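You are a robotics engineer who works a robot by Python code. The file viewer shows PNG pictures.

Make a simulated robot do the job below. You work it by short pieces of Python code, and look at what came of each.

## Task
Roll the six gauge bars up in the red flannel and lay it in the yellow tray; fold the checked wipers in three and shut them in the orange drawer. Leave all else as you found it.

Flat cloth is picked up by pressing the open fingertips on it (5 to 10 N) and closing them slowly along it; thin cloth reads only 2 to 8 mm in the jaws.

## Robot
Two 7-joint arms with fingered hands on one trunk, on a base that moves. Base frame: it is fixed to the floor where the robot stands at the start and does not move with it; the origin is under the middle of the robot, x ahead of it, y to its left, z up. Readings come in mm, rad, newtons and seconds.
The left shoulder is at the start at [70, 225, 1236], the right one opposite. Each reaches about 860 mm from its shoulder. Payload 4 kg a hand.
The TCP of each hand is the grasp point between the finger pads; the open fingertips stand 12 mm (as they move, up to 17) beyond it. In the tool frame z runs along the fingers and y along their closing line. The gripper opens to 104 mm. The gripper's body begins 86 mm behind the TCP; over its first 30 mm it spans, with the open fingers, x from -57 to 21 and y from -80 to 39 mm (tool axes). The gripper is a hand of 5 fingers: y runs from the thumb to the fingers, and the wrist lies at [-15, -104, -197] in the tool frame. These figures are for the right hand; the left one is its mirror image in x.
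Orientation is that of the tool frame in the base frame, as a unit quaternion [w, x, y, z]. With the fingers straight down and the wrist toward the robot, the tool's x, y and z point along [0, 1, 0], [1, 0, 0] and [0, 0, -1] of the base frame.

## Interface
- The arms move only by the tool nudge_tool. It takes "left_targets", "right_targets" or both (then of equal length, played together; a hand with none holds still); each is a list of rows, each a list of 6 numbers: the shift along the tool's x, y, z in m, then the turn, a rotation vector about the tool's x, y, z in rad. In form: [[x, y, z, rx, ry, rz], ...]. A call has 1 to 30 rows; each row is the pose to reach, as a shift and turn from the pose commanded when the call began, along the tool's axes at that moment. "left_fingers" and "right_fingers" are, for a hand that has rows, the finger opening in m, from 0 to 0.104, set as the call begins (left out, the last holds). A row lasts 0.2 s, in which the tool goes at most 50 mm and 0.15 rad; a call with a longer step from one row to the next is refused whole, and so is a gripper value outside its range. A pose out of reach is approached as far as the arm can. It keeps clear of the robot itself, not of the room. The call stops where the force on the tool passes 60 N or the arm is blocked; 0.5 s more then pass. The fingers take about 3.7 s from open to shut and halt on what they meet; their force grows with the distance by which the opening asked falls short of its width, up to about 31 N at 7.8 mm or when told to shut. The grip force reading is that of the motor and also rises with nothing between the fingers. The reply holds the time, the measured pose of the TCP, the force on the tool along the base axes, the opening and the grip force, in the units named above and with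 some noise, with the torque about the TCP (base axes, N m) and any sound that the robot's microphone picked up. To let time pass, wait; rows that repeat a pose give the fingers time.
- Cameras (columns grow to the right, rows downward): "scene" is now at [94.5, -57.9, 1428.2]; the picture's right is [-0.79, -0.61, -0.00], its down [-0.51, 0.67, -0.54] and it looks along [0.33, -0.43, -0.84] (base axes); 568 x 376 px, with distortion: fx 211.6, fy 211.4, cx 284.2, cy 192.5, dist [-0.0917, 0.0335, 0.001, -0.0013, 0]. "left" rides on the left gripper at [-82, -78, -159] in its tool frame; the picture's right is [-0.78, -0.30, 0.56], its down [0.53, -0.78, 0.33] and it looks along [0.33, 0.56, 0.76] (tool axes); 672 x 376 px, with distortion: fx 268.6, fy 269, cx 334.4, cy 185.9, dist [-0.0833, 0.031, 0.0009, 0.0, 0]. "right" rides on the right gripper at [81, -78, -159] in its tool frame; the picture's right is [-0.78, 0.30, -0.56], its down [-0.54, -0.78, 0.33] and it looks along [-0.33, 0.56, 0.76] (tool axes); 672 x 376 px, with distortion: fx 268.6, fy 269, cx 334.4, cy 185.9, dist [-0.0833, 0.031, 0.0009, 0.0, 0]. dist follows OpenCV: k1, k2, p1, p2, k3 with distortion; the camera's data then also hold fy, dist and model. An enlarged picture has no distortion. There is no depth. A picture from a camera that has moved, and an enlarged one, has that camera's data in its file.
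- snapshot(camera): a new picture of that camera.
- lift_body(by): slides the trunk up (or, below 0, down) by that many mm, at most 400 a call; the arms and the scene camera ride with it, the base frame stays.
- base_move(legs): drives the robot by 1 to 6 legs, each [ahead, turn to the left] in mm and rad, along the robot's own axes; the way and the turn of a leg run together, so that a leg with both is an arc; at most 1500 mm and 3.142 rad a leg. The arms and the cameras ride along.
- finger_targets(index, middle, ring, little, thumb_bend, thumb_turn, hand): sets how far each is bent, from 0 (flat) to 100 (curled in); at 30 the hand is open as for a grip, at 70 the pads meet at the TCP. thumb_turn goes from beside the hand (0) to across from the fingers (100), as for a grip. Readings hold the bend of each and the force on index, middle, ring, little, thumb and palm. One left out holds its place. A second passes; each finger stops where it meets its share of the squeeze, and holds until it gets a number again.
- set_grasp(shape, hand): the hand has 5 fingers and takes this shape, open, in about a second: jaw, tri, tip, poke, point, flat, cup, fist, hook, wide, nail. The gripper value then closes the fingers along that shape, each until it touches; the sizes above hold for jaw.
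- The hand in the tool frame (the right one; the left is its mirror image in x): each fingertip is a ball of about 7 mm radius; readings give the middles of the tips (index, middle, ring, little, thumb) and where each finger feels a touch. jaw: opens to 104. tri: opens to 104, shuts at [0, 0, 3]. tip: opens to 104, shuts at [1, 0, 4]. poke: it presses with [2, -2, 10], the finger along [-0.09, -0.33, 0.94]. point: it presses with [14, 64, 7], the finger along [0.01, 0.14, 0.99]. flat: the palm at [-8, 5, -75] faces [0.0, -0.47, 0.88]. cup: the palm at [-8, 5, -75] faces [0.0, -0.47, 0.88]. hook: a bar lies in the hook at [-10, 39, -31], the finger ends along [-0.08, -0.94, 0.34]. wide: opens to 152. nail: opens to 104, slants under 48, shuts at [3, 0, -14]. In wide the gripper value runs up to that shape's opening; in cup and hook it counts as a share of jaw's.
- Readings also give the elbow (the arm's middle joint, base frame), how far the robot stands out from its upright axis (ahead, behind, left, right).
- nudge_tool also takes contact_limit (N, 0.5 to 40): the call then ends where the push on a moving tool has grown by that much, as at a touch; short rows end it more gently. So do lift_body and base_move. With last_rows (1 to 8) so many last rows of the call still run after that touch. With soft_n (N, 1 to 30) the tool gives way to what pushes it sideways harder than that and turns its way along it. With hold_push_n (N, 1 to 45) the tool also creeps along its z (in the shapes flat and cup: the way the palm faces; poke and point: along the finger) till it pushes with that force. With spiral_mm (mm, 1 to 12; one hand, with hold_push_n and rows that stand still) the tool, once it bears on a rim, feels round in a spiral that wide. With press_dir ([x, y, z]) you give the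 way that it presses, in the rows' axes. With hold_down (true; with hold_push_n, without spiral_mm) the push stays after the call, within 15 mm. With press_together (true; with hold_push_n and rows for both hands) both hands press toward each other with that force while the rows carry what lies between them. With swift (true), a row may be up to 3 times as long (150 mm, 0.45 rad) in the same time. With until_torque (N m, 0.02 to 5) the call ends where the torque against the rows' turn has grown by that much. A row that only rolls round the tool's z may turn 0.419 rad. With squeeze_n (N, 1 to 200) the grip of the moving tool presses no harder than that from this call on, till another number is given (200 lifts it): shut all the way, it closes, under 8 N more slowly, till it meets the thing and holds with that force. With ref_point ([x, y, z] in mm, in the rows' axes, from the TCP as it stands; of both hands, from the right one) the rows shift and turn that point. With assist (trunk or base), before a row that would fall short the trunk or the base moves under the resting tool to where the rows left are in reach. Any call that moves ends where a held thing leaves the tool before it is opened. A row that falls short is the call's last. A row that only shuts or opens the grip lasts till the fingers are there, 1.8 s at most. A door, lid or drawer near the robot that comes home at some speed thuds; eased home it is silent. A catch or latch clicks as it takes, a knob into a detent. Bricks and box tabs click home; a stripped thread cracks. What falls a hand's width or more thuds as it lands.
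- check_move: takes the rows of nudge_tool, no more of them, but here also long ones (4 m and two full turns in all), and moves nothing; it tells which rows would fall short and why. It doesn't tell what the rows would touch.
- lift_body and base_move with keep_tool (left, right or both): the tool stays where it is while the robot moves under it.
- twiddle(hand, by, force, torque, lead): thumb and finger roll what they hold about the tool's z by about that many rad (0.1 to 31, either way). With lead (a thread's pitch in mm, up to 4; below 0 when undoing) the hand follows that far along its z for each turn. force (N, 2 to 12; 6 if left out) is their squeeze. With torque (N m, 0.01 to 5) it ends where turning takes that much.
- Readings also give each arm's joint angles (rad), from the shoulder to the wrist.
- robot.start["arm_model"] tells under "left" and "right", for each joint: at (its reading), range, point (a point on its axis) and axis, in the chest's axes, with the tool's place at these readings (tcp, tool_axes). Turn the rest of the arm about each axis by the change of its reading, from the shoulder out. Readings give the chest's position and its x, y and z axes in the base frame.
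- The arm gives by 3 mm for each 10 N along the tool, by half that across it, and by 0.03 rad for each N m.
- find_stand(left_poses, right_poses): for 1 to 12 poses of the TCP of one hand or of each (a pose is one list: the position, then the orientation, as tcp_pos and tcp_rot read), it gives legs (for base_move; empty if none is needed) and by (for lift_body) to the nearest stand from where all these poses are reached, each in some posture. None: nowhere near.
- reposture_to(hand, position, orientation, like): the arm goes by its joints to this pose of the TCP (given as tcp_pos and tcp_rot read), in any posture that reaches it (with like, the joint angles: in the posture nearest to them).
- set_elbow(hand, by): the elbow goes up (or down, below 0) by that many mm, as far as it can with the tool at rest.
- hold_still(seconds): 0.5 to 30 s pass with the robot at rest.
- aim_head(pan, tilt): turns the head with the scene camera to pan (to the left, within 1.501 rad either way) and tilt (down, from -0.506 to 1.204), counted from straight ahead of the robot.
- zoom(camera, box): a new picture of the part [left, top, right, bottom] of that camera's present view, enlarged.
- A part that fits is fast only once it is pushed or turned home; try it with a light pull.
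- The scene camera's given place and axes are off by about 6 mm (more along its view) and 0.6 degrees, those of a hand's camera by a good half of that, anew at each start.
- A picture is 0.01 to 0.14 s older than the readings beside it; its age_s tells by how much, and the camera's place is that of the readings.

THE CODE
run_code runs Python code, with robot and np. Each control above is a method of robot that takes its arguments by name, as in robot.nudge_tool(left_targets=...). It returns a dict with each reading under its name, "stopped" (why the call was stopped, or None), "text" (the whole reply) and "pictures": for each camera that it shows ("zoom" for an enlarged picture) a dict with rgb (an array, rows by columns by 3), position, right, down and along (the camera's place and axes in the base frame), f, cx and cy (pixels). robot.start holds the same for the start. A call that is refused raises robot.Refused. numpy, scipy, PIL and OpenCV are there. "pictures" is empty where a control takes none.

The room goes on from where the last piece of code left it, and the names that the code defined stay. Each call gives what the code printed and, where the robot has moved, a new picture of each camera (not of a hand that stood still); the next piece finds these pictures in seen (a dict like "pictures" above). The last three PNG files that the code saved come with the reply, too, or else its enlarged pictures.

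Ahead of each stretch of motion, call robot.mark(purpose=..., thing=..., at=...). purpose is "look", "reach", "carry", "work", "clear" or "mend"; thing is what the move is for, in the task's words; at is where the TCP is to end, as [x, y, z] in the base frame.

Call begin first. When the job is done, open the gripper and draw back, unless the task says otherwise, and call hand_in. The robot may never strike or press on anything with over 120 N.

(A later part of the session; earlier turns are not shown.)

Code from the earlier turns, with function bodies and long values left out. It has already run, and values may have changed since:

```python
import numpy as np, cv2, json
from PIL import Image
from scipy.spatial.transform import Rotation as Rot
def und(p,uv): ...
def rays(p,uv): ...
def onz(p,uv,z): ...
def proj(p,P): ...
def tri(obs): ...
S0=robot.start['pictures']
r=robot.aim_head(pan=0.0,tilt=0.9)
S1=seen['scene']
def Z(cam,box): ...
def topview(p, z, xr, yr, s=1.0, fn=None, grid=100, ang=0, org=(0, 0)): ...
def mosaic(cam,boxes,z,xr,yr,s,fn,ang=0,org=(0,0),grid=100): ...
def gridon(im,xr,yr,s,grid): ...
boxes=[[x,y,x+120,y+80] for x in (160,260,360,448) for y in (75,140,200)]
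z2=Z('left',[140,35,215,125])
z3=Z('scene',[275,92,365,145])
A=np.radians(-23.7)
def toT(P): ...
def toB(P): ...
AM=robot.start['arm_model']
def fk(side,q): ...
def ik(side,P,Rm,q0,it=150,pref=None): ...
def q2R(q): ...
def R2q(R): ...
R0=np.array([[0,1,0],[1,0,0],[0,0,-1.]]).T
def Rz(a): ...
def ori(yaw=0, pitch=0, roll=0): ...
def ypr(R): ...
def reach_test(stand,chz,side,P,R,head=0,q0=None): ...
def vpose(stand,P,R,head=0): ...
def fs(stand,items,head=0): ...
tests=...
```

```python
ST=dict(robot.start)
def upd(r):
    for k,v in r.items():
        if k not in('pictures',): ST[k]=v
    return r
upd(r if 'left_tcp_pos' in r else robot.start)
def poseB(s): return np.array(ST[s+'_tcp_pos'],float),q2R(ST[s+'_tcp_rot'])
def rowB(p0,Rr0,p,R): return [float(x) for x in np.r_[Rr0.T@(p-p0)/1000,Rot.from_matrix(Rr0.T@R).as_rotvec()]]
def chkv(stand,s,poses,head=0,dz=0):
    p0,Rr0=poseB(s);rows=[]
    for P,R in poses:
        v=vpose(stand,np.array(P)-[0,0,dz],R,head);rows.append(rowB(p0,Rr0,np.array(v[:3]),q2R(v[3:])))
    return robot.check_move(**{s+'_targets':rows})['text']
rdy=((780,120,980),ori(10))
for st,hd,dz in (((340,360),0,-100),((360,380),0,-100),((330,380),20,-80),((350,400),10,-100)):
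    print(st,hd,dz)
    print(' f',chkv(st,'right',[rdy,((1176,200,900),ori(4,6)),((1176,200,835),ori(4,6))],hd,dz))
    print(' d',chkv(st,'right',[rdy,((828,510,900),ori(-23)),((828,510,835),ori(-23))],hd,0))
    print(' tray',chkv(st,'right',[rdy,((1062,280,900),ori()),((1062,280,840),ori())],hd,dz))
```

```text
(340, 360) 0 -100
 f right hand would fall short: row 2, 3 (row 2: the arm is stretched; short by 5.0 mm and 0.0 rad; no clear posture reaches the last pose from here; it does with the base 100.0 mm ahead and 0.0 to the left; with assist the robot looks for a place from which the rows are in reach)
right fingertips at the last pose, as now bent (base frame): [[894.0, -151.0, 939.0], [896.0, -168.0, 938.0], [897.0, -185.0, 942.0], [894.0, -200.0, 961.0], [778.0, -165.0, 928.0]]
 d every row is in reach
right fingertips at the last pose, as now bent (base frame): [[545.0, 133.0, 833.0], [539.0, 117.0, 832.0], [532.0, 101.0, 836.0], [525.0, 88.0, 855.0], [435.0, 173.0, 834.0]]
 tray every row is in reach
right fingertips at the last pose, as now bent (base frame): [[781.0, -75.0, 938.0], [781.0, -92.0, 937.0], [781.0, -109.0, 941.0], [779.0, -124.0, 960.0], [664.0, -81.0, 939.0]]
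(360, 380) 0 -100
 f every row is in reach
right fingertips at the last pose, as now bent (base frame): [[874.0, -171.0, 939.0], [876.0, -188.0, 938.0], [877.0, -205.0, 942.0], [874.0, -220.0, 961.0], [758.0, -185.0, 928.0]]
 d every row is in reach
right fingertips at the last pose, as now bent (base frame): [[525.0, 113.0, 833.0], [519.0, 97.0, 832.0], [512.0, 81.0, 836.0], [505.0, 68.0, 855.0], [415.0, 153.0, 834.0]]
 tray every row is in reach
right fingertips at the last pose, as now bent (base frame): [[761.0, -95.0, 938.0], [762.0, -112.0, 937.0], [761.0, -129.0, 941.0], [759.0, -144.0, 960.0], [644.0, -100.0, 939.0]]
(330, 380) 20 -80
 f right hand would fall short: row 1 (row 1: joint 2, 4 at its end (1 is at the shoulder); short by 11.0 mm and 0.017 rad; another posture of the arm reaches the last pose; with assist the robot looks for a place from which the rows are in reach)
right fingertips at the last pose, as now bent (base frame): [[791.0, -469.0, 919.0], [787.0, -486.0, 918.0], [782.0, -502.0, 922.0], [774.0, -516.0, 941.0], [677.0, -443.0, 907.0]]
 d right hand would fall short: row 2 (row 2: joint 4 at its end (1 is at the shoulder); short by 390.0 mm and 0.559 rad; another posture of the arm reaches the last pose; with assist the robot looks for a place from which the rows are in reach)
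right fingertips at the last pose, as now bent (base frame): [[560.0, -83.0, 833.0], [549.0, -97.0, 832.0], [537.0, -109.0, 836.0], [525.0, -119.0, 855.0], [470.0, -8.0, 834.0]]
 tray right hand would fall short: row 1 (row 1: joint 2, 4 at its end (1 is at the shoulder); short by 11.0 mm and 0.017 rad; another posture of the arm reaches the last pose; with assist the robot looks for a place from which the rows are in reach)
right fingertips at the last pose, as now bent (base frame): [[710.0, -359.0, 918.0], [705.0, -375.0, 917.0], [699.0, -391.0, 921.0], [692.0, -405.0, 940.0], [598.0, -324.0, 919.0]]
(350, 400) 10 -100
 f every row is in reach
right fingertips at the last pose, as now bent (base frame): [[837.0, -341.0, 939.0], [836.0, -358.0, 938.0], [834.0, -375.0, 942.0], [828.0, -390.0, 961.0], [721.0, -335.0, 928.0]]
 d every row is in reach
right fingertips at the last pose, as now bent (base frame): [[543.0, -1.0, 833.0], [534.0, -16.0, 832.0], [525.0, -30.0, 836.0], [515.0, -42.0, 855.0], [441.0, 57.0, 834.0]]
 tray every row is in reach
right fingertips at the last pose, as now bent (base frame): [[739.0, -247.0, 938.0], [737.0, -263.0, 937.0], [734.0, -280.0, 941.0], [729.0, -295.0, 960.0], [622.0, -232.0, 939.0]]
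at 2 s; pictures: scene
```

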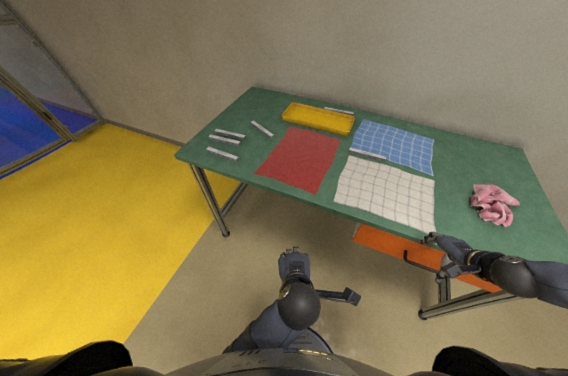

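```python
from scipy.spatial.transform import Slerp
from scipy.ndimage import gaussian_filter1d
RA=Rz(A)
def pose(s):
    p,R=poseB(s);return toT(p),RA.T@R
def show(sides=('left','right')):
    print('t',ST['time'],'stopped',ST.get('stopped'))
    for s in sides:
        p,R=pose(s)
        print(s,p.round(1),'ypr',ypr(R).round(1),'open',ST[s+'_opening'],'grip',ST[s+'_grasp_force'],'F',toT(ST[s+'_force']).round(1),'ff',ST[s+'_finger forces'],'elb',toT(ST[s+'_elbow']).round(),'q',np.round(ST[s+'_joint angles'],2).tolist())
    for l in ST['text'].split('\n'):
        if l and not l.startswith(('left_','right_','time','trunk','robot x','stands','chest','head')): print('  >',l)
def baseT():
    c=toT(ST['chest position']);ax=ST['chest axes'][0];return c,np.degrees(np.arctan2(ax[1],ax[0])-A)
def plan(wps,v=40,w=0.12,blend=0.8,ease=True,start=None):
    # wps: {side:[(P,R or None),...]} in table frame -> {side:[(P,R)...]} one per row
    sides=list(wps);K={}
    for s in sides:
        l=[pose(s) if start is None else start[s]]
        for P,R in wps[s]: l.append((l[-1][0] if P is None else np.array(P,float),l[-1][1] if R is None else R))
        K[s]=l
    n=len(K[sides[0]]);vs=np.broadcast_to(v,(n-1,))
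    d=[max(1e-3,*[max(np.linalg.norm(K[s][i+1][0]-K[s][i][0])/vs[i],Rot.from_matrix(K[s][i+1][1]@K[s][i][1].T).magnitude()/w) for s in sides]) for i in range(n-1)]
    T=np.r_[0,np.cumsum(d)];pad=1.5*blend if ease else 0
    N=max(1,int(np.ceil(T[-1]+pad)));tt=np.linspace(-pad/2,T[-1]+pad/2,N+1)[1:]
    out={}
    off=np.linspace(-1,1,21)*pad/2;wt=np.ones(21)/21
    for s in sides:
        Ps=np.array([k[0] for k in K[s]]);sl=Slerp(T,Rot.from_matrix([k[1] for k in K[s]]));o=[]
        for t in tt:
            ts=np.clip(t+off,0,T[-1])
            o.append((np.array([np.interp(ts,T,Ps[:,j])@wt for j in range(3)]),sl(ts).mean().as_matrix()))
        out[s]=o
    return out
def rows_of(s,l):
    p0,Rr0=pose(s);return [rowB(p0,Rr0,p,R) for p,R in l]
def run(pl,fingers=None,hold=0,**kw):
    n=len(next(iter(pl.values())));pl={s:l+[l[-1]]*hold for s,l in pl.items()};n+=hold
    nch=int(np.ceil(n/30));i=0
    for c in range(nch):
        j=int(round(n*(c+1)/nch));a={s+'_targets':rows_of(s,l[i:j]) for s,l in pl.items()};i=j
        if fingers and c==0:
            for s,f in fingers.items(): a[s+'_fingers']=f/1000
        r=upd(robot.nudge_tool(**a,**kw))
        if r['stopped']: break
    return r
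def go(left=None,right=None,lf=None,rf=None,v=40,w=0.12,blend=0.8,hold=0,ease=True,**kw):
    wps={s:l for s,l in(('left',left),('right',right)) if l is not None}
    f={s:x for s,x in(('left',lf),('right',rf)) if x is not None}
    return run(plan(wps,v,w,blend,ease),f,hold,**kw)
def chk(left=None,right=None):
    a={}
    for s,l in(('left',left),('right',right)):
        if l is None: continue
        p,R=pose(s);ll=[]
        for P,Rr in l:
            p=p if P is None else np.array(P,float);R=R if Rr is None else Rr;ll.append((p,R))
        a[s+'_targets']=rows_of(s,ll)
    t=robot.check_move(**a)['text'];print('chk:',' | '.join(x for x in t.split('\n') if 'fingertips at' not in x))
def mark(purpose,thing,P): robot.mark(purpose=purpose,thing=thing,at=[float(x) for x in toB(P).round()])
def simlegs(legs,x,y,h):
    for d,a in legs:
        if abs(a)<1e-6: x+=d*np.cos(h);y+=d*np.sin(h)
        else: x+=d/a*(np.sin(h+a)-np.sin(h));y+=-d/a*(np.cos(h+a)-np.cos(h))
        h+=a
    return x,y,h
L=[(toT([305,-30,900]),None),(toT([420,230,1000]),ori(23.7-8))]
Rr=[(toT([345,-425,920]),None),(toT([470,-280,1000]),ori(23.7+5))]
chk(L,Rr)
mark('reach','gauge bar behind the tray',(1176,200,835))
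go(L,Rr,lf=80,rf=40);show()
```

```text
chk: left hand would fall short: row 2 (row 2: joint 4 at its end (1 is at the shoulder); short by 162.0 mm and 0.07 rad; another posture of the arm reaches the last pose; with assist the robot looks for a place from which the rows are in reach)
t 5.7 stopped None
left [293.5 227.8 946.7] ypr [19.9 -0.1  0.2] open 78.4 grip 0.1 F [1.5 1.5 0.1] ff [0.0, 0.0, 0.1, 0.0, 0.0, 0.0] elb [ 160.  507. 1217.] q [1.53, 0.61, -1.96, 2.51, 0.6, -1.58, 1.94]
right [ 518.7 -147.1  965.3] ypr [26.5  0.1  0.1] open 39.0 grip 0.2 F [ 0.6 -0.4  0.9] ff [0.0, 0.1, 0.1, 0.0, 0.0, 0.0] elb [ 354. -371. 1414.] q [-0.44, 2.26, -0.23, 2.34, 0.29, -0.46, 1.95]
  > left hand out of reach, approached as far as the arm can: row 7 (row 7: joint 4 at its end (1 is at the shoulder); short by 30.0 mm and 0.017 rad)
  > left joints allow a turn about the tool's z of: [0.0, -1.047]
  > right joints allow a turn about the tool's z of: [2.094, -6.283]
at 6 s; pictures: scene, right, left
```

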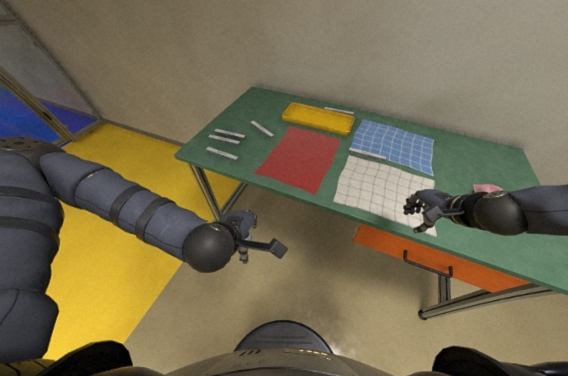

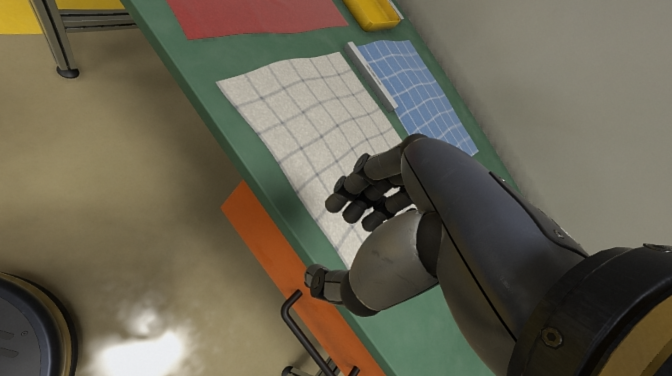

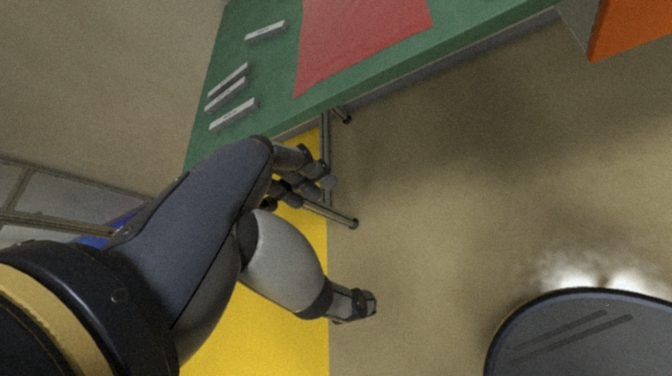

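```python
def go(left=None,right=None,lf=None,rf=None,v=40,w=0.12,blend=0.8,hold=0,ease=True,check=True,**kw):
    wps={s:l for s,l in(('left',left),('right',right)) if l is not None}
    f={s:x for s,x in(('left',lf),('right',rf)) if x is not None}
    pl=plan(wps,v,w,blend,ease)
    if check:
        n=len(next(iter(pl.values())));idx=sorted(set(np.linspace(0,n-1,min(n,30)).round().astype(int)))
        a={s+'_targets':rows_of(s,[l[i] for i in idx]) for s,l in pl.items()}
        if 'ref_point' in kw: a['ref_point']=kw['ref_point']
        t=robot.check_move(**a)['text']
        if 'fall short' in t: raise RuntimeError('NOT MOVED: '+t)
    return run(pl,f,hold,**kw)
for s,P,yw in(('right',(570,-230,980),5),('left',(550,230,980),-5)):
    q,e,er,el=reach_test((0,0),1235.5,s,P,ori(yw),q0=[0.5,0.8,-0.6,1.9,0.6,-1.3,0.6]);print(s,np.round(q,2).tolist(),e,er,el)
```

```text
right [0.71, 0.72, -0.59, 1.91, 0.66, -1.49, 0.59] 0.17384785515573734 0.0003177560868169875 [ 247.7 -434.9 -183. ]
left [0.67, 0.76, -0.58, 1.99, 0.67, -1.51, 0.63] 0.23406963490804786 0.00044205432432547635 [ 236.1  443.6 -184.3]
at 6 s; pictures: none, as the robot has not moved
```

```python
r=upd(robot.reposture_to(hand='right',position=[570,-230,980],orientation=R2q(ori(5)),like=[0.71,0.72,-0.59,1.91,0.66,-1.49,0.59]));show(['right'])
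mark('reach','gauge bars on the left',toT([550,230,980]))
r=upd(robot.reposture_to(hand='left',position=[550,230,980],orientation=R2q(ori(-5)),like=[0.67,0.76,-0.58,1.99,0.67,-1.51,0.63]));show(['left'])
print(ST['stands out'],ST['chest position'],ST['robot x, y, heading'])
```

```text
t 9.3 stopped None
right [614.5  18.5 979.8] ypr [28.9  0.1 -0.1] open 39.8 grip 0.0 F [0.9 0.  0.1] ff [0.0, 0.0, 0.1, 0.0, 0.0, 0.1] elb [ 400. -297. 1050.] q [0.7, 0.72, -0.58, 1.91, 0.65, -1.49, 0.58]
t 12.1 stopped None
left [411.5 432.5 979.6] ypr [18.8  0.  -0.2] open 78.4 grip 0.1 F [0.5 0.9 0.1] ff [0.0, 0.0, 0.0, 0.1, 0.0, 0.0] elb [  37.  500. 1050.] q [0.66, 0.75, -0.57, 1.99, 0.66, -1.5, 0.62]
[640.0, 270.0, 520.0, 510.0] [0.1, 0.1, 1235.7] [4.0, -0.8, 0.002]
at 12 s; pictures: scene, right, left
```

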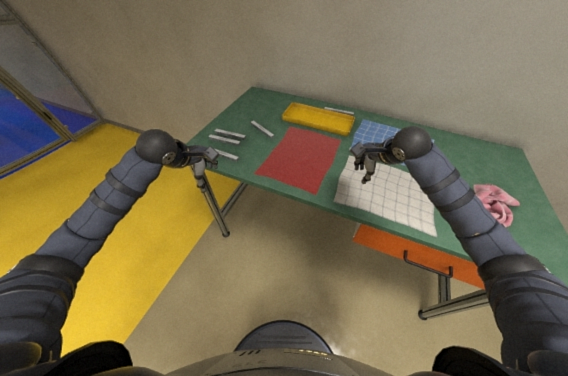

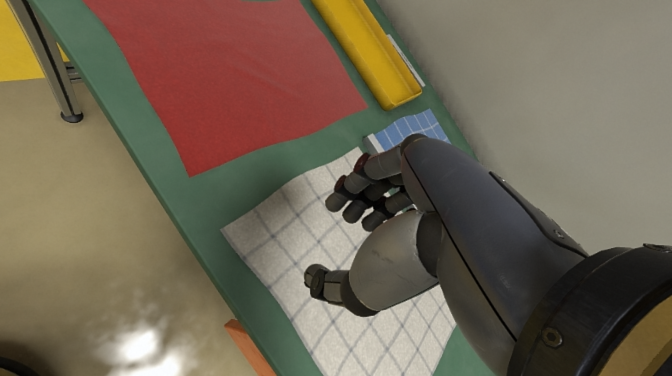

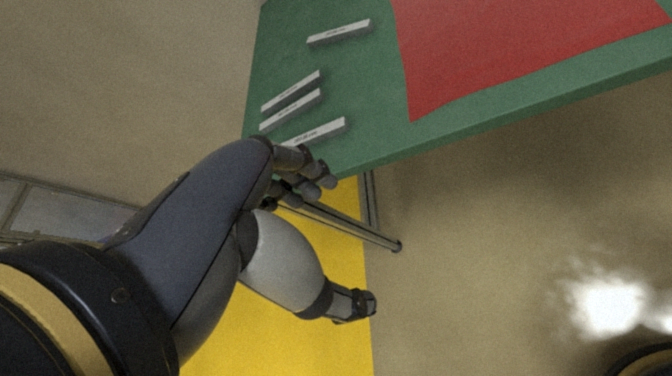

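```python
zd1=Z('scene',[345,205,520,305]);H1={k:seen[k] for k in seen}
from scipy.optimize import fsolve
def legs_to(u,v,hd,d1=80,d3=80):
    c,h=baseT();h=np.radians(h);hd=np.radians(hd)
    dirn=np.arctan2(v-c[1],u-c[0])
    def f(x):
        X,Y,Hh=simlegs([(d1,x[0]),(x[1],0),(d3,hd-h-x[0])],c[0],c[1],h);return [X-u,Y-v]
    x=fsolve(f,[dirn-h,np.hypot(u-c[0],v-c[1])-d1-d3])
    return [[float(d1),float(x[0])],[float(x[1]),0.0],[float(d3),float(hd-h-x[0])]]
lg=legs_to(355,370,0);print(lg)
mark('reach','gauge bar behind the tray',(925,140,980))
r=upd(robot.base_move(legs=lg));show();print(baseT(),ST['robot x, y, heading'])
```

```text
[[80.0, 0.4967617755919227], [363.6910308049333, 0.0], [80.0, -0.9104048083145788]]
t 18.3 stopped None
left [901.6 608.3 979.9] ypr [-4.5  0.1 -0.1] open 78.4 grip 0.0 F [ 0.5  0.2 -0.4] ff [0.0, 0.0, 0.0, 0.0, 0.0, 0.1] elb [ 585.  818. 1050.] q [0.66, 0.75, -0.57, 1.99, 0.66, -1.51, 0.62]
right [925.5 148.4 979.6] ypr [ 5.6  0.1 -0.1] open 39.8 grip 0.1 F [ 0.3 -0.7  0.3] ff [0.0, 0.0, 0.0, 0.0, 0.0, 0.0] elb [ 604.  -58. 1050.] q [0.7, 0.72, -0.58, 1.91, 0.66, -1.49, 0.58]
(array([ 353.5,  373.9, 1235.7]), np.float64(0.46529775741372686)) [476.0, 194.6, -0.409]
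at 18 s; pictures: scene, right, left, 073_zoom.png
```

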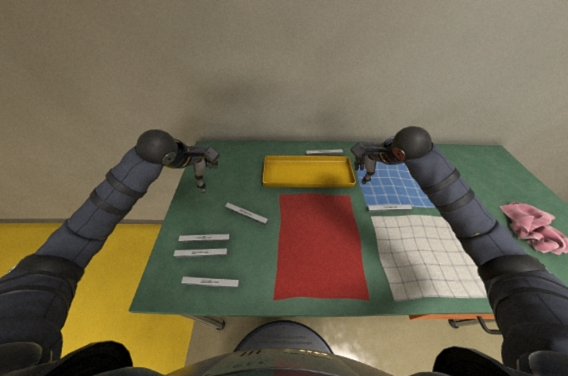

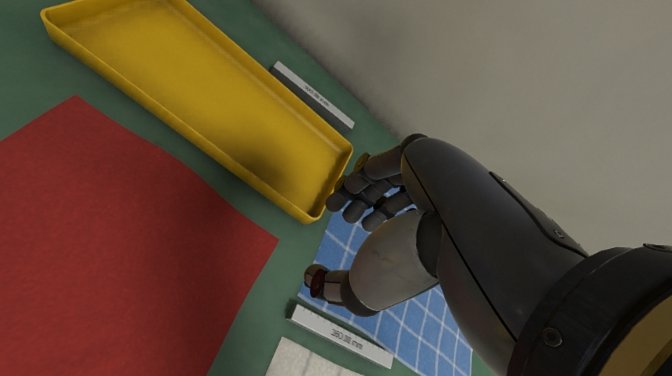

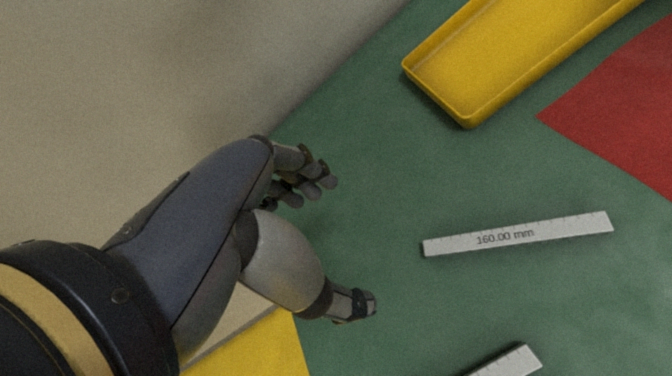

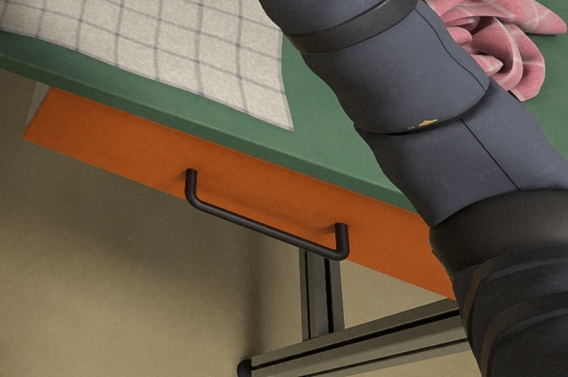

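```python
H2={k:seen[k] for k in seen}
def boxof(p,P,m=6):
    uv=proj(p,toB(P));h,w=p['rgb'].shape[:2]
    return [int(max(0,uv[:,0].min()-m)),int(max(0,uv[:,1].min()-m)),int(min(w,uv[:,0].max()+m)),int(min(h,uv[:,1].max()+m))]
def tv(cam,z,ur,vr,s=2,grid=20,nt=1,fn=None,base=None):
    base=base or robot.snapshot(camera=cam)['pictures'][cam]
    im=topview(base,z,ur,vr,s,None,0,A)
    us=np.linspace(*ur,nt+1);vs=np.linspace(*vr,nt+1);tl=[]
    for i in range(nt):
        for j in range(nt):
            b=boxof(base,[(u,v,z) for u in us[i:i+2] for v in vs[j:j+2]],3)
            if b[2]-b[0]<8 or b[3]-b[1]<8: continue
            p=Z(cam,b);tl.append(p)
            t=topview(p,z,ur,vr,s,None,0,A);q=dict(p);m=np.zeros_like(p['rgb']);m[2:-2,2:-2]=255;q['rgb']=m
            mm=topview(q,z,ur,vr,s,None,0,A)[...,0]>250;im[mm]=t[mm]
    im=gridon(im,ur,vr,s,grid)
    if fn: Image.fromarray(im).save(fn)
    return im
def side(ims,fn,axis=1): Image.fromarray(np.concatenate(ims,axis)).save(fn)
side([tv('scene',842,(1100,1230),(90,330),3),tv('right',842,(1100,1230),(90,330),3)],'a.png')
side([tv('scene',842,(840,970),(-110,130),3),tv('right',842,(840,970),(-110,130),3)],'b.png')
side([tv('scene',842,(740,940),(380,620),3),tv('left',842,(740,940),(380,620),3)],'c.png')
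```

```text
at 18 s; pictures: a.png, b.png, c.png
```

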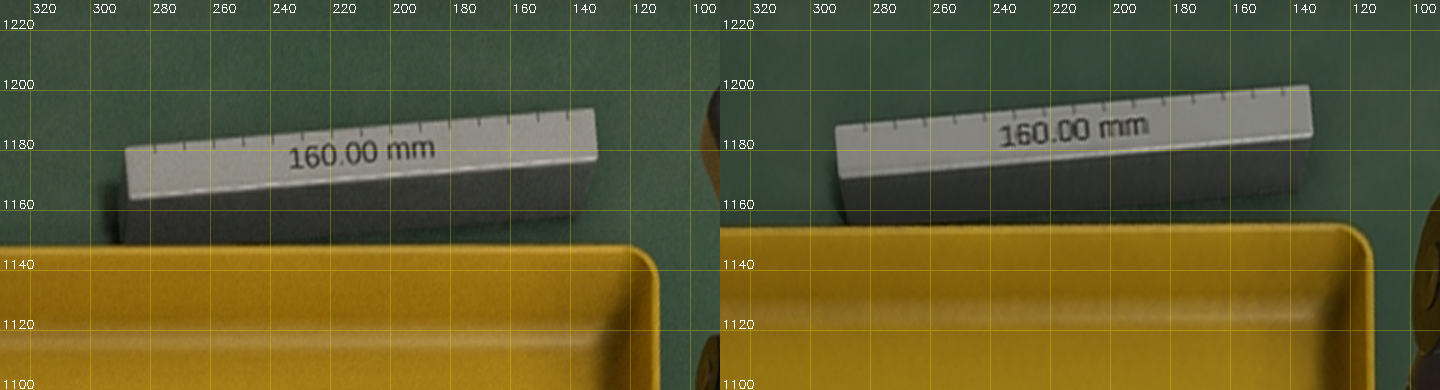

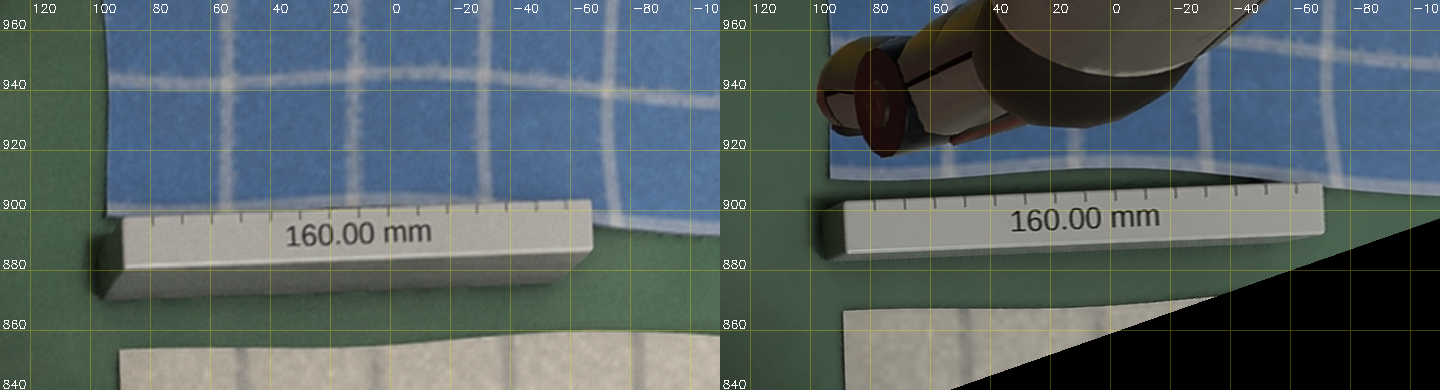

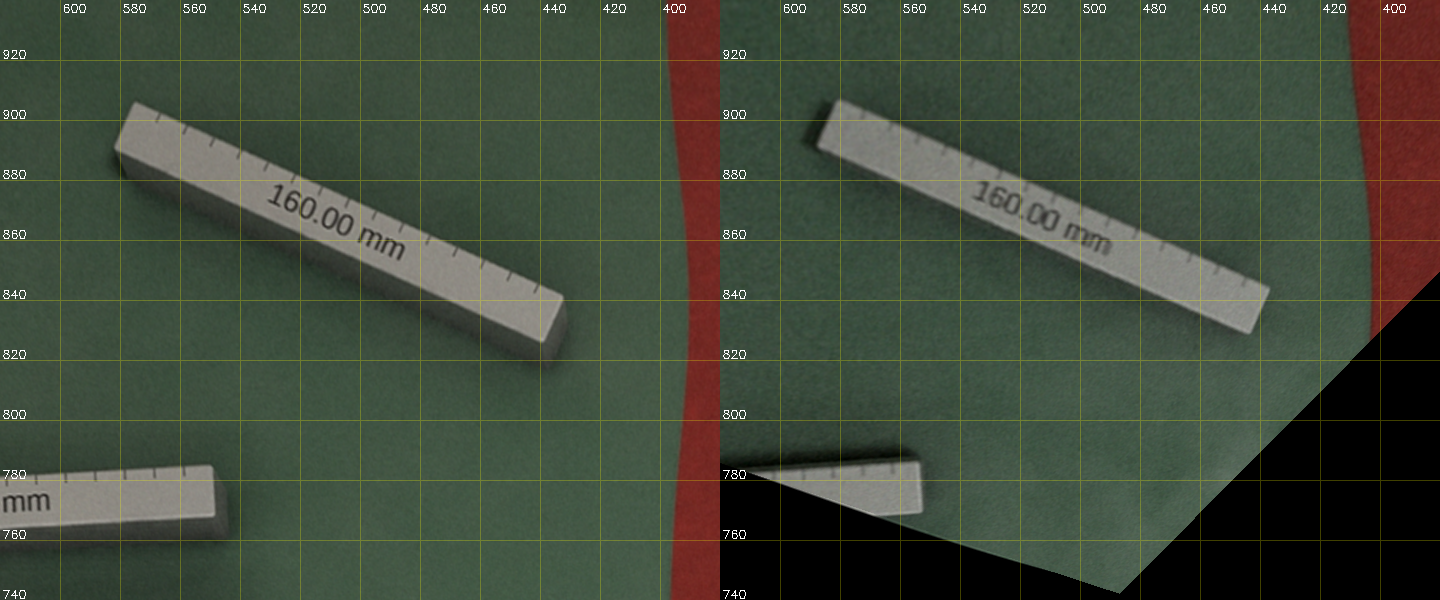

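```python
from scipy.optimize import least_squares
def patch(p,c,z,hu,hv,s=2):
    im=topview(p,z,(c[0]-hu,c[0]+hu),(c[1]-hv,c[1]+hv),s,None,0,A);return im
def match(pr,pv,c,z,hu,hv,sr=14,s=2,blur=1.5):
    t=patch(pr,c,z,hu,hv,s);im=patch(pv,c,z,hu+sr,hv+sr,s)
    if (t.max(2)==0).mean()>0.01: return None
    g=lambda x:cv2.GaussianBlur(x.astype(np.float32).mean(2),(0,0),blur)
    m=cv2.matchTemplate(g(im),g(t),cv2.TM_CCOEFF_NORMED);_,mx,_,(j,i)=cv2.minMaxLoc(m)
    if min(i,j)<1 or i>=m.shape[0]-1 or j>=m.shape[1]-1: return None
    if (im[i:i+t.shape[0],j:j+t.shape[1]].max(2)==0).mean()>0.01: return None
    di=.5*(m[i-1,j]-m[i+1,j])/(m[i-1,j]-2*mx+m[i+1,j]);dj=.5*(m[i,j-1]-m[i,j+1])/(m[i,j-1]-2*mx+m[i,j+1])
    return np.array([c[0]+sr-(i+di)/s,c[1]+sr-(j+dj)/s,z]),mx
ref=H2['scene']
tvw=topview(ref,826,(560,1200),(-300,420),2,None,0,A)
# wiper grid crossings + corners
g=cv2.GaussianBlur(tvw.astype(np.float32).mean(2),(0,0),3)
cs=cv2.goodFeaturesToTrack(g,150,0.02,50,blockSize=15).reshape(-1,2)
feat=[]
for x,y in cs:
    u,v=1200-y/2,420-x/2
    if (-230<v<95 and 590<u<850) or (-150<v<40 and 925<u<1100): feat.append(((u,v),826,16,16,'cloth'))
for c in((598,405),(595,148),(950,402),(950,143)): feat.append((c,826,16,16,'cloth'))
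barsT={'a':(638,585),'b':(722,630),'c':(772,630),'d':(866,507),'e':(891,11),'f':(1179,210)}
for k,c in barsT.items(): feat.append((c,842,7 if k!='d' else 14,30,'bar'))
views=[('scene',0,S0['scene']),('scene',0,S1),('scene',0,H1['scene']),('right',0,S0['right']),('right',0,H1['right']),('left',0,S0['left']),('left',0,H1['left']),('right',1,H2['right']),('left',1,H2['left'])]
OBS=[];FE=[]
for c,z,hu,hv,grp in feat:
    pr=Z('scene',boxof(ref,[(c[0]+a,c[1]+b,z) for a in(-45,45) for b in(-45,45)],2))
    o=[('scene',1,pr,proj(pr,toB([c[0],c[1],z]))[0])]
    for cam,ep,p in views:
        uv=proj(p,toB([c[0],c[1],z]))[0];h,w=p['rgb'].shape[:2]
        if not(5<uv[0]<w-5 and 5<uv[1]<h-5): continue
        if ep==1: p=Z(cam,boxof(p,[(c[0]+a,c[1]+b,z) for a in(-50,50) for b in(-50,50)],2))
        m=match(pr,p,c,z,hu,hv,18,2,3 if ep==0 else 1.5)
        if m and m[1]>0.72: o.append((cam,ep,p,proj(p,toB(m[0]))[0]))
    if len(o)>1:
        for x in o: OBS.append((len(FE),)+x)
        FE.append((c,z,grp))
from collections import Counter
print(len(FE),Counter((o[1],o[2]) for o in OBS))
side([tv('scene',842,(600,820),(480,740),3)],'a.png')
```

```text
66 Counter({('scene', 0): 138, ('scene', 1): 66, ('right', 0): 36, ('right', 1): 7, ('left', 0): 5, ('left', 1): 2})
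at 18 s; pictures: a.png
```

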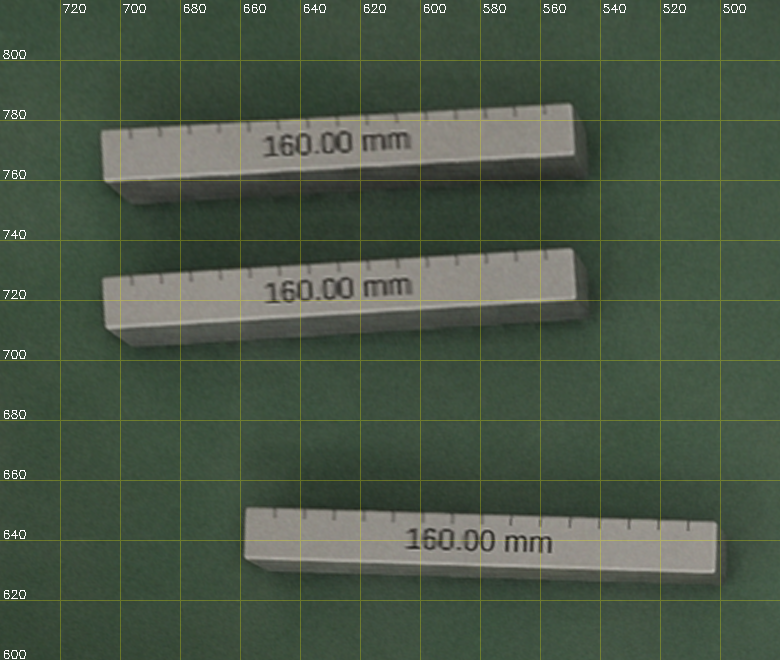

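```python
def tvp(px,ut,vl,s,z): return [(ut-y/s,vl-x/s,z) for x,y in px]
BC={'f':[('scene',tvp([(125,147),(594,108),(598,160),(129,200)],1230,330,3,842)),('right',tvp([(115,127),(589,85),(593,137),(119,179)],1230,330,3,842))],
'e':[('scene',tvp([(122,216),(591,200),(593,251),(124,268)],970,130,3,842)),('right',tvp([(123,201),(603,182),(605,234),(125,254)],970,130,3,842))],
'd':[('scene',tvp([(135,101),(564,296),(543,343),(114,148)],940,620,3,842)),('left',tvp([(117,99),(550,288),(531,335),(97,146)],940,620,3,842))],
'c':[('scene',tvp([(101,130),(572,103),(575,155),(104,182)],820,740,3,842))],
'b':[('scene',tvp([(103,278),(574,248),(577,299),(106,329)],820,740,3,842))],
'a':[('scene',tvp([(246,507),(717,521),(716,573),(244,558)],820,740,3,842))]}
# extra: left camera on flannel corner / tray
EX=[]
def fixp(p,x):
    q=dict(p);Rc=np.c_[p['right'],p['down'],p['along']];q['position']=p['position']+Rc@x[:3]
    Rn=Rc@Rot.from_rotvec(np.radians(x[3:6])).as_matrix();q['right'],q['down'],q['along']=Rn.T;return q
cams=['scene','right','left'];bk=list(BC)
def barc(b,w,z):
    c,s=np.cos(b[2]),np.sin(b[2]);l=np.array([(w/2,80),(w/2,-80),(-w/2,-80),(-w/2,80)])
    return np.c_[b[0]+c*l[:,0]-s*l[:,1],b[1]+s*l[:,0]+c*l[:,1],np.full(4,z)]
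def unpack(x): return {c:x[6*i:6*i+6] for i,c in enumerate(cams)},x[18],x[19],x[20],x[21:24],x[24:42].reshape(6,3),x[42:].reshape(-1,2)
def res(x):
    C,zt,h,w,od,B,F=unpack(x);r=[]
    for i,cam,ep,p,uv in OBS:
        P=np.array([F[i][0],F[i][1],zt+(1.5 if FE[i][2]=='cloth' else h)])
        if ep==0: P=Rz(od[2]/1000)@(P-[355,370,0])+[355+od[0],370+od[1],0]
        e=(proj(fixp(p,C[cam]),toB(P))[0]-uv)
        r.append(e/(0.5 if 'dist' in p else 0.3*p['f']/240))
    for k,b in zip(bk,B):
        for cam,pts in BC[k]:
            p=H2[cam];r.append(((proj(fixp(p,C[cam]),toB(barc(b,w,zt+h)))-proj(p,toB(pts)))/(0.12 if cam=='scene' else .25)).ravel())
    r.append(C['scene']/[3.5,3.5,6,.35,.35,.35])
    for c in('left','right'): r.append(C[c]/[2,2,3.3,.2,.2,.2])
    r.append(od/[2,2,3]);r.append([(h-w)/1.0])
    return np.concatenate(r)
x0=np.r_[np.zeros(18),825,17,17,0,0,0,np.array([[*barsT[k],np.radians(-24 if k=='d' else 0)] for k in bk]).ravel(),np.array([f[0] for f in FE]).ravel()]
sol=least_squares(res,x0,loss='soft_l1',x_scale='jac',max_nfev=25)
C,zt,h,w,od,B,F=unpack(sol.x)
np.set_printoptions(precision=2)
print(C,zt,h,w,od,np.median(np.abs(sol.fun)),(np.abs(sol.fun)>3).sum(),len(sol.fun))
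for k,b in zip(bk,B): print(k,b[:2],np.degrees(b[2]))
cov=np.linalg.pinv(sol.jac.T@sol.jac);print(np.sqrt(np.diag(cov))[:27])
```

```text
{'scene': array([-0.57, -0.21, -4.27, -0.04, -0.02, -0.3 ]), 'right': array([-2.15,  2.03, -1.34,  0.03,  0.19, -0.22]), 'left': array([ 1.35, -0.6 , -3.36,  0.14,  0.23,  0.24])} 823.8849696509492 15.93741488484755 17.348468393673386 [ 1.25 -5.37  0.24] 0.33920668231701256 33 602
f [1183.96  211.1 ] 5.107876363351615
e [895.33   7.12] 2.3702818357036897
d [865.76 508.63] -23.891442166757955
c [770.67 629.31] 3.413126279108829
b [721.83 628.24] 3.8887407078939633
a [637.67 580.78] -1.499779126091479
[1.22 1.66 1.98 0.08 0.08 0.09 1.65 1.27 2.06 0.11 0.13 0.06 1.62 1.37 2.19 0.16 0.22 0.18 2.41 0.63 0.15 0.92 1.28 1.16 1.77 1.45 0.01]
at 18 s; pictures: none, as the robot has not moved
```

```python
CAL={k:np.array(v) for k,v in C.items()};ZT=824.0
BAR={k:(b[0],b[1],np.degrees(b[2])) for k,b in zip(bk,B)}
def Z(cam,box): return fixp(robot.zoom(camera=cam,box=[int(b) for b in box])['pictures']['zoom'],CAL[cam])
def snap(cam): return fixp(robot.snapshot(camera=cam)['pictures'][cam],CAL[cam])
_tv=tv
def tv(cam,z,ur,vr,s=2,grid=20,nt=1,fn=None): return _tv(cam,z,ur,vr,s,grid,nt,fn,snap(cam))
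def tips(s):
    p,R=pose(s);return p+np.array(ST[s+'_fingertips'])@R.T
def draw(p,P,rad=None,col=(255,255,0),im=None):
    im=np.ascontiguousarray(p['rgb']).copy() if im is None else im
    for X in np.atleast_2d(P):
        Xb=toB(X);uv=proj(p,Xb)[0];r=3 if rad is None else rad*p['f']/((Xb-p['position'])@p['along'])
        if np.abs(uv).max()<5000: cv2.circle(im,(int(round(uv[0])),int(round(uv[1]))),int(round(abs(r))),col,1)
    return im
a=Z('right',[270,120,480,330]);b=Z('left',[200,120,410,330]);c=Z('scene',[335,120,425,195])
side([draw(a,tips('right'),7),draw(b,tips('left'),7)],'a.png');Image.fromarray(draw(c,tips('right'),7)).save('b.png')
print(ST['right_fingertips'],ST['left_fingertips'])
```

```text
[[6.0, 26.2, 4.2], [-11.3, 26.5, 3.8], [-26.4, 28.1, -0.2], [-41.6, 30.3, -11.6], [-0.2, -28.4, 3.2]] [[-6.5, 46.5, 4.5], [11.2, 47.2, 4.2], [26.5, 46.1, -0.3], [43.1, 48.5, -15.1], [-0.2, -47.6, 2.2]]
at 18 s; pictures: a.png, b.png
```

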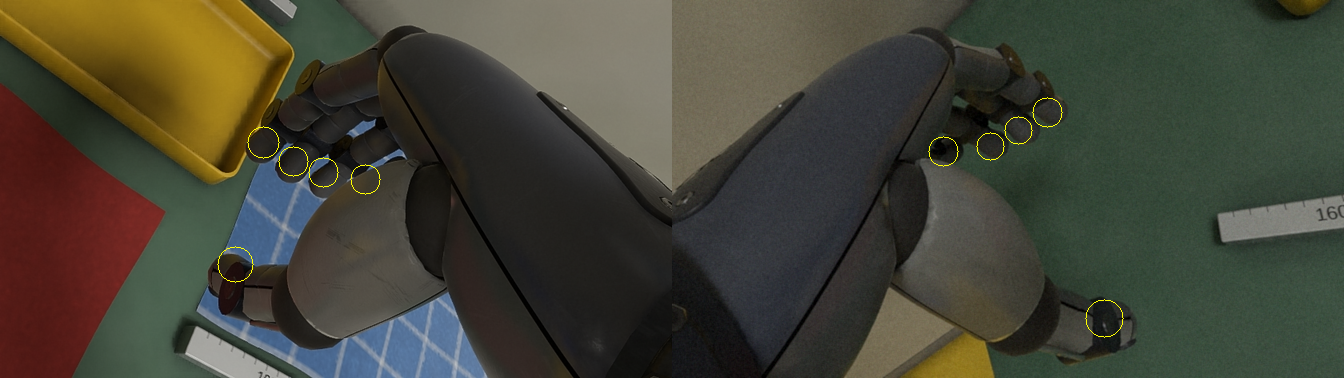

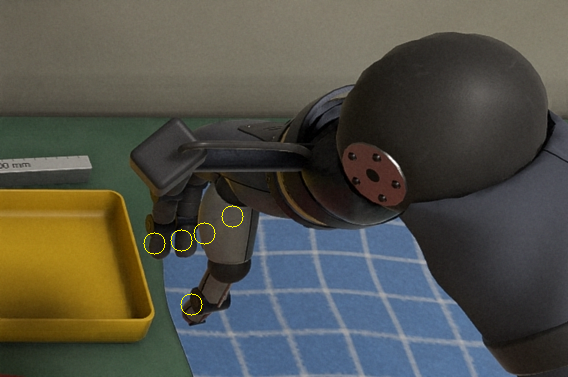

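```python
def totool(s,X):
    p,R=pose(s);return (toT(X)-p)@R
for nm,ua,uc in(('thumb IP',(240,290),(208,306)),('thumb MCP',(300,310),(231,268))):
    X,e=tri([(a,ua),(c,uc)]);print(nm,totool('right',X),e)
def onplane_tool(s,p,uv,x):
    P,R=pose(s);o=(toT(p['position'])-P)@R;d=toT(rays(p,uv))@R;t=(x-o[0])/d[:,0];return o+d*t[:,None]
print(onplane_tool('right',a,[(272,112),(308,75),(400,45)],13))
print(onplane_tool('right',a,[(230,288),(300,310)],9))
print(onplane_tool('left',b,[(372,82),(338,60),(440,325)],-13))
```

```text
thumb IP [ -3.16 -38.52  -5.26] [1.6 1.6]
thumb MCP [ -0.44 -47.04 -46.88] [1.5 1.5]
[[ 13.    33.16  -8.77]
 [ 13.    43.89 -29.05]
 [ 13.    28.75 -79.65]]
[[  9.   -42.83 -17.2 ]
 [  9.   -50.69 -57.38]]
[[-13.    58.1   -0.79]
 [-13.    57.6  -26.27]
 [-13.   -54.93 -19.07]]
at 18 s; pictures: none, as the robot has not moved
```

```python
mark('reach','gauge bar behind the tray',(1186,211,837))
r=upd(robot.lift_body(by=-95));show()
fu,fv,fy=BAR['f']
go(right=[((1060,185,915),ori(5,3)),((fu+1,fv+3,900),ori(fy,2)),((fu+2,fv+3,878),ori(fy,2))],rf=27);show(['right'])
```

```text
t 20.1 stopped None
left [901.1 608.3 885.3] ypr [-4.5  0.1 -0.1] open 78.4 grip 0.1 F [ 1.4 -0.6  0.3] ff [0.0, 0.1, 0.1, 0.0, 0.0, 0.0] elb [585. 818. 955.] q [0.66, 0.75, -0.57, 1.99, 0.66, -1.51, 0.62]
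right [925.8 148.5 885.3] ypr [ 5.6  0.1 -0.1] open 39.8 grip 0.0 F [-0.6 -0.9 -0.2] ff [0.0, 0.1, 0.0, 0.0, 0.0, 0.1] elb [605. -57. 955.] q [0.7, 0.71, -0.58, 1.91, 0.65, -1.49, 0.58]
Traceback (most recent call last):
  File "code21", line 5, in <module>
    go(right=[((1060,185,915),ori(5,3)),((fu+1,fv+3,900),ori(fy,2)),((fu+2,fv+3,878),ori(fy,2))],rf=27);show(['right'])
    ~~^^^^^^^^^^^^^^^^^^^^^^^^^^^^^^^^^^^^^^^^^^^^^^^^^^^^^^^^^^^^^^^^^^^^^^^^^^^^^^^^^^^^^^^^^^^^^^^^^
  File "code13", line 11, in go
    if 'fall short' in t: raise RuntimeError('NOT MOVED: '+t)
                          ^^^^^^^^^^^^^^^^^^^^^^^^^^^^^^^^^^^
RuntimeError: NOT MOVED: right hand would fall short: row 8, 9 (row 8: the arm is stretched; short by 10.0 mm and 0.0 rad; no clear posture reaches the last pose from here; it does with the base 100.0 mm ahead and 0.0 to the left; it does with the tool turned by [-0.175, -0.489, 0.0] rad about the base axes; with assist the robot looks for a place from which the rows are in reach)
right fingertips at the last pose, as now bent (base frame): [[1199.0, -284.0, 874.0], [1194.0, -300.0, 874.0], [1190.0, -315.0, 878.0], [1186.0, -330.0, 890.0], [1145.0, -272.0, 873.0]]
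at 20 s; pictures: scene, right, left
```

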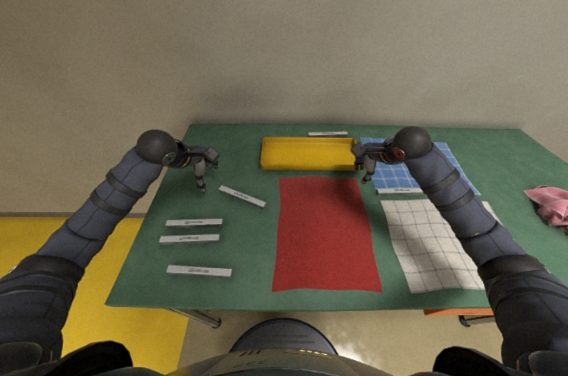

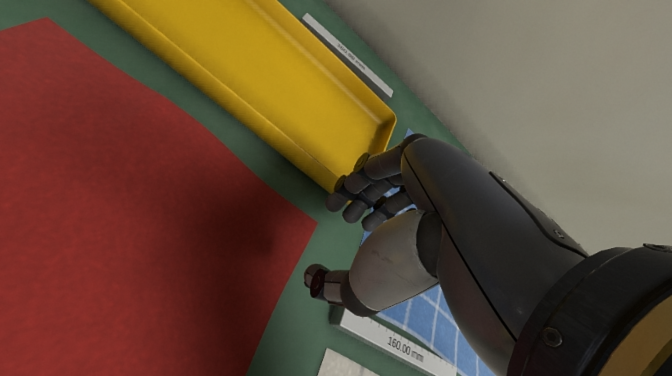

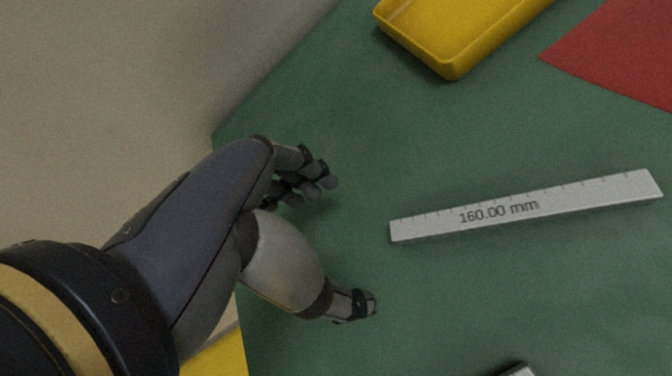

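```python
p=snap('scene');print(toT(onz(p,[(290,348),(240,355),(350,356)],800)),baseT())
r=upd(robot.base_move(legs=[[20.0,0.11]]));show();print(baseT())
chk(right=[((1060,205,915),ori(5,3)),((fu+1,fv+3,900),ori(fy,2)),((fu+2,fv+3,837),ori(fy,2))])
```

```text
[[488.11 360.98 800.  ]
 [473.68 466.01 800.  ]
 [474.2  234.45 800.  ]] (array([ 353.31,  373.4 , 1141.5 ]), np.float64(0.501409486351812))
t 21.4 stopped None
left [893.2 668.1 884.1] ypr [ 1.8 -0.1 -0.1] open 78.4 grip 0.0 F [0.8 0.8 0.9] ff [0.0, 0.0, 0.0, 0.0, 0.0, 0.1] elb [554. 842. 955.] q [0.66, 0.75, -0.57, 1.99, 0.66, -1.51, 0.62]
right [967.1 213.4 884.1] ypr [11.8  0.  -0.2] open 39.8 grip 0.0 F [-1.6  0.1 -0.9] ff [0.0, 0.1, 0.0, 0.0, 0.0, 0.0] elb [669. -26. 955.] q [0.69, 0.72, -0.58, 1.91, 0.65, -1.49, 0.58]
(array([ 374.46,  375.48, 1141.5 ]), np.float64(6.740075241098937))
chk: every row is in reach
at 21 s; pictures: scene, right, left
```

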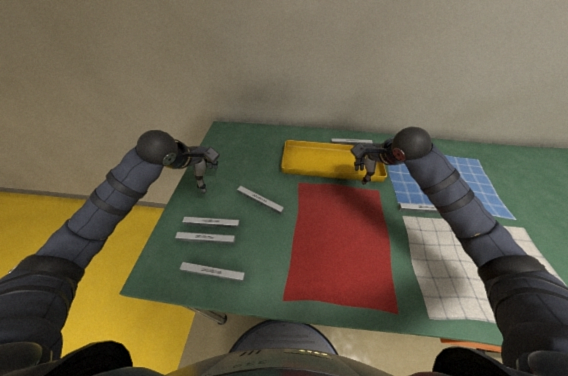

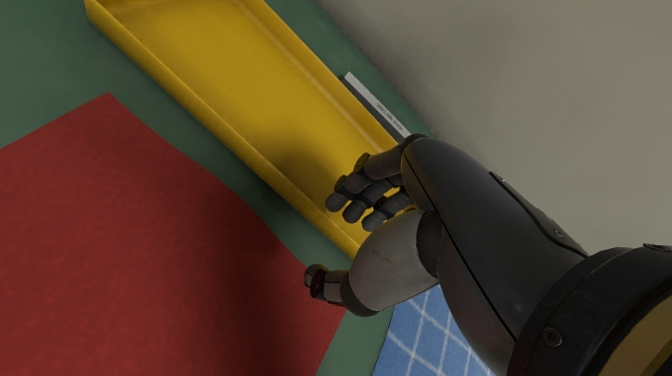

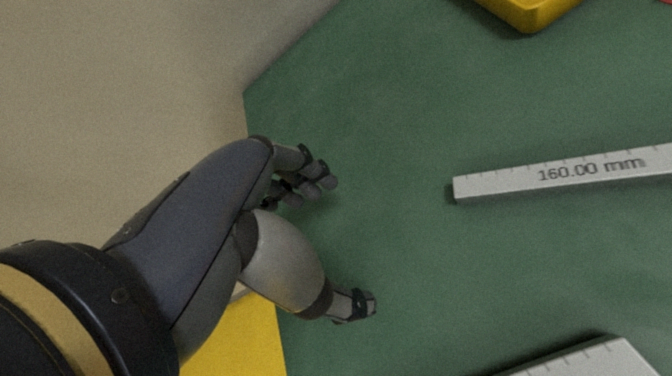

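```python
go(right=[((1080,213,900),ori(7,2)),((fu+2,fv+3,895),ori(fy,2)),((fu+2,fv+3,875),ori(fy,2))],rf=27);show(['right'])
side([tv('scene',840,(1100,1230),(90,330),3),tv('right',840,(1100,1230),(90,330),3)],'a.png')
print(tips('right'))
```

```text
t 23.3 stopped None
right [1185.   214.   875.6] ypr [5.5 1.8 0.1] open 28.5 grip 0.0 F [-0.   0.1  0.1] ff [0.1, 0.0, 0.1, 0.0, 0.1, 0.1] elb [ 778.  112. 1031.] q [1.17, 0.29, -0.64, 0.74, 0.57, -1.08, 0.22]
  > right joints allow a turn about the tool's z of: [0.873, -0.524]
[[1205.58  221.77  872.97]
 [1207.19  205.15  872.44]
 [1208.51  189.19  875.9 ]
 [1211.97  174.33  887.73]
 [1164.08  211.67  871.34]]
at 23 s; pictures: scene, right, a.png
```

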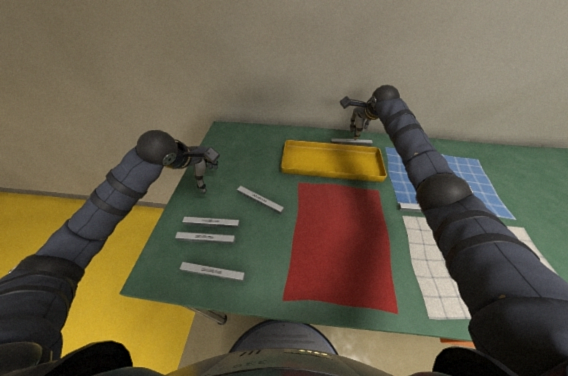

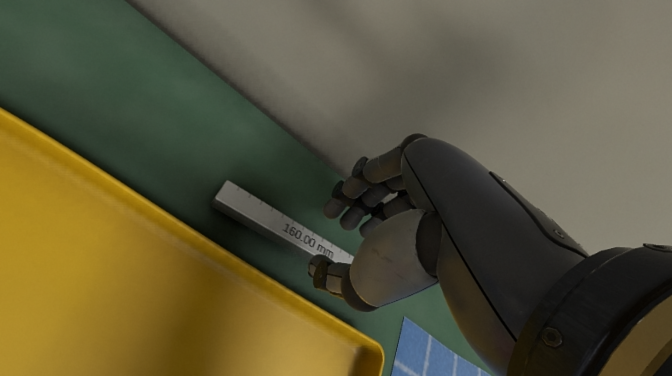

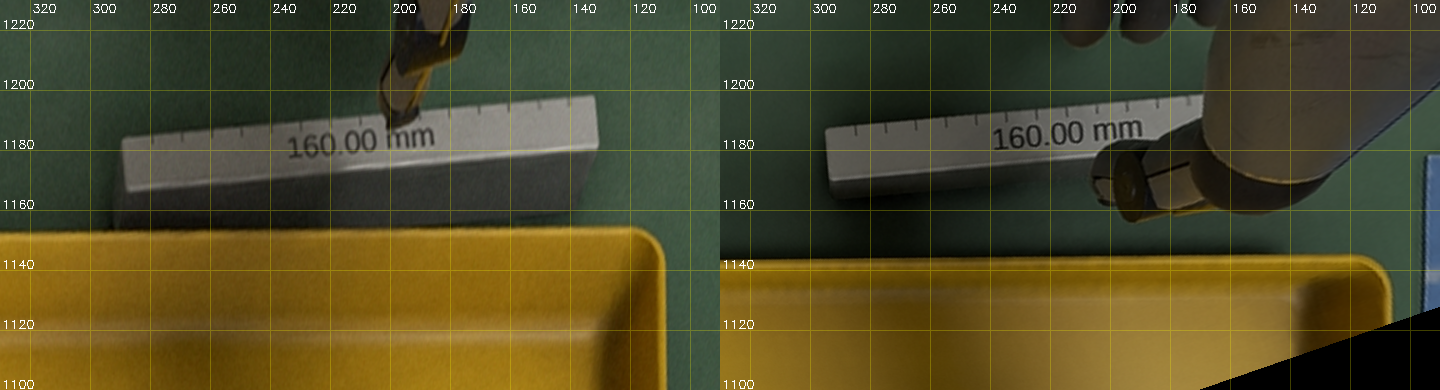

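```python
go(right=[((1187.5,214.5,862),ori(5.1,2)),((1187.5,214.5,837.5),None)],v=15,contact_limit=6);show(['right']);print(tips('right'))
```

```text
t 25.3 stopped None
right [1188.1  213.5  837.1] ypr [ 4.8  2.4 -0. ] open 28.5 grip 0.1 F [-0.   2.1  0.1] ff [0.0, 0.0, 0.1, 0.1, 0.0, 0.0] elb [ 774.  119. 1020.] q [1.13, 0.27, -0.65, 0.66, 0.55, -0.98, 0.22]
  > right joints allow a turn about the tool's z of: [0.698, -0.349]
[[1208.72  221.1   834.68]
 [1210.14  204.46  834.18]
 [1211.23  188.5   837.68]
 [1214.4   173.62  849.57]
 [1167.13  211.49  832.62]]
at 25 s; pictures: scene, right
```

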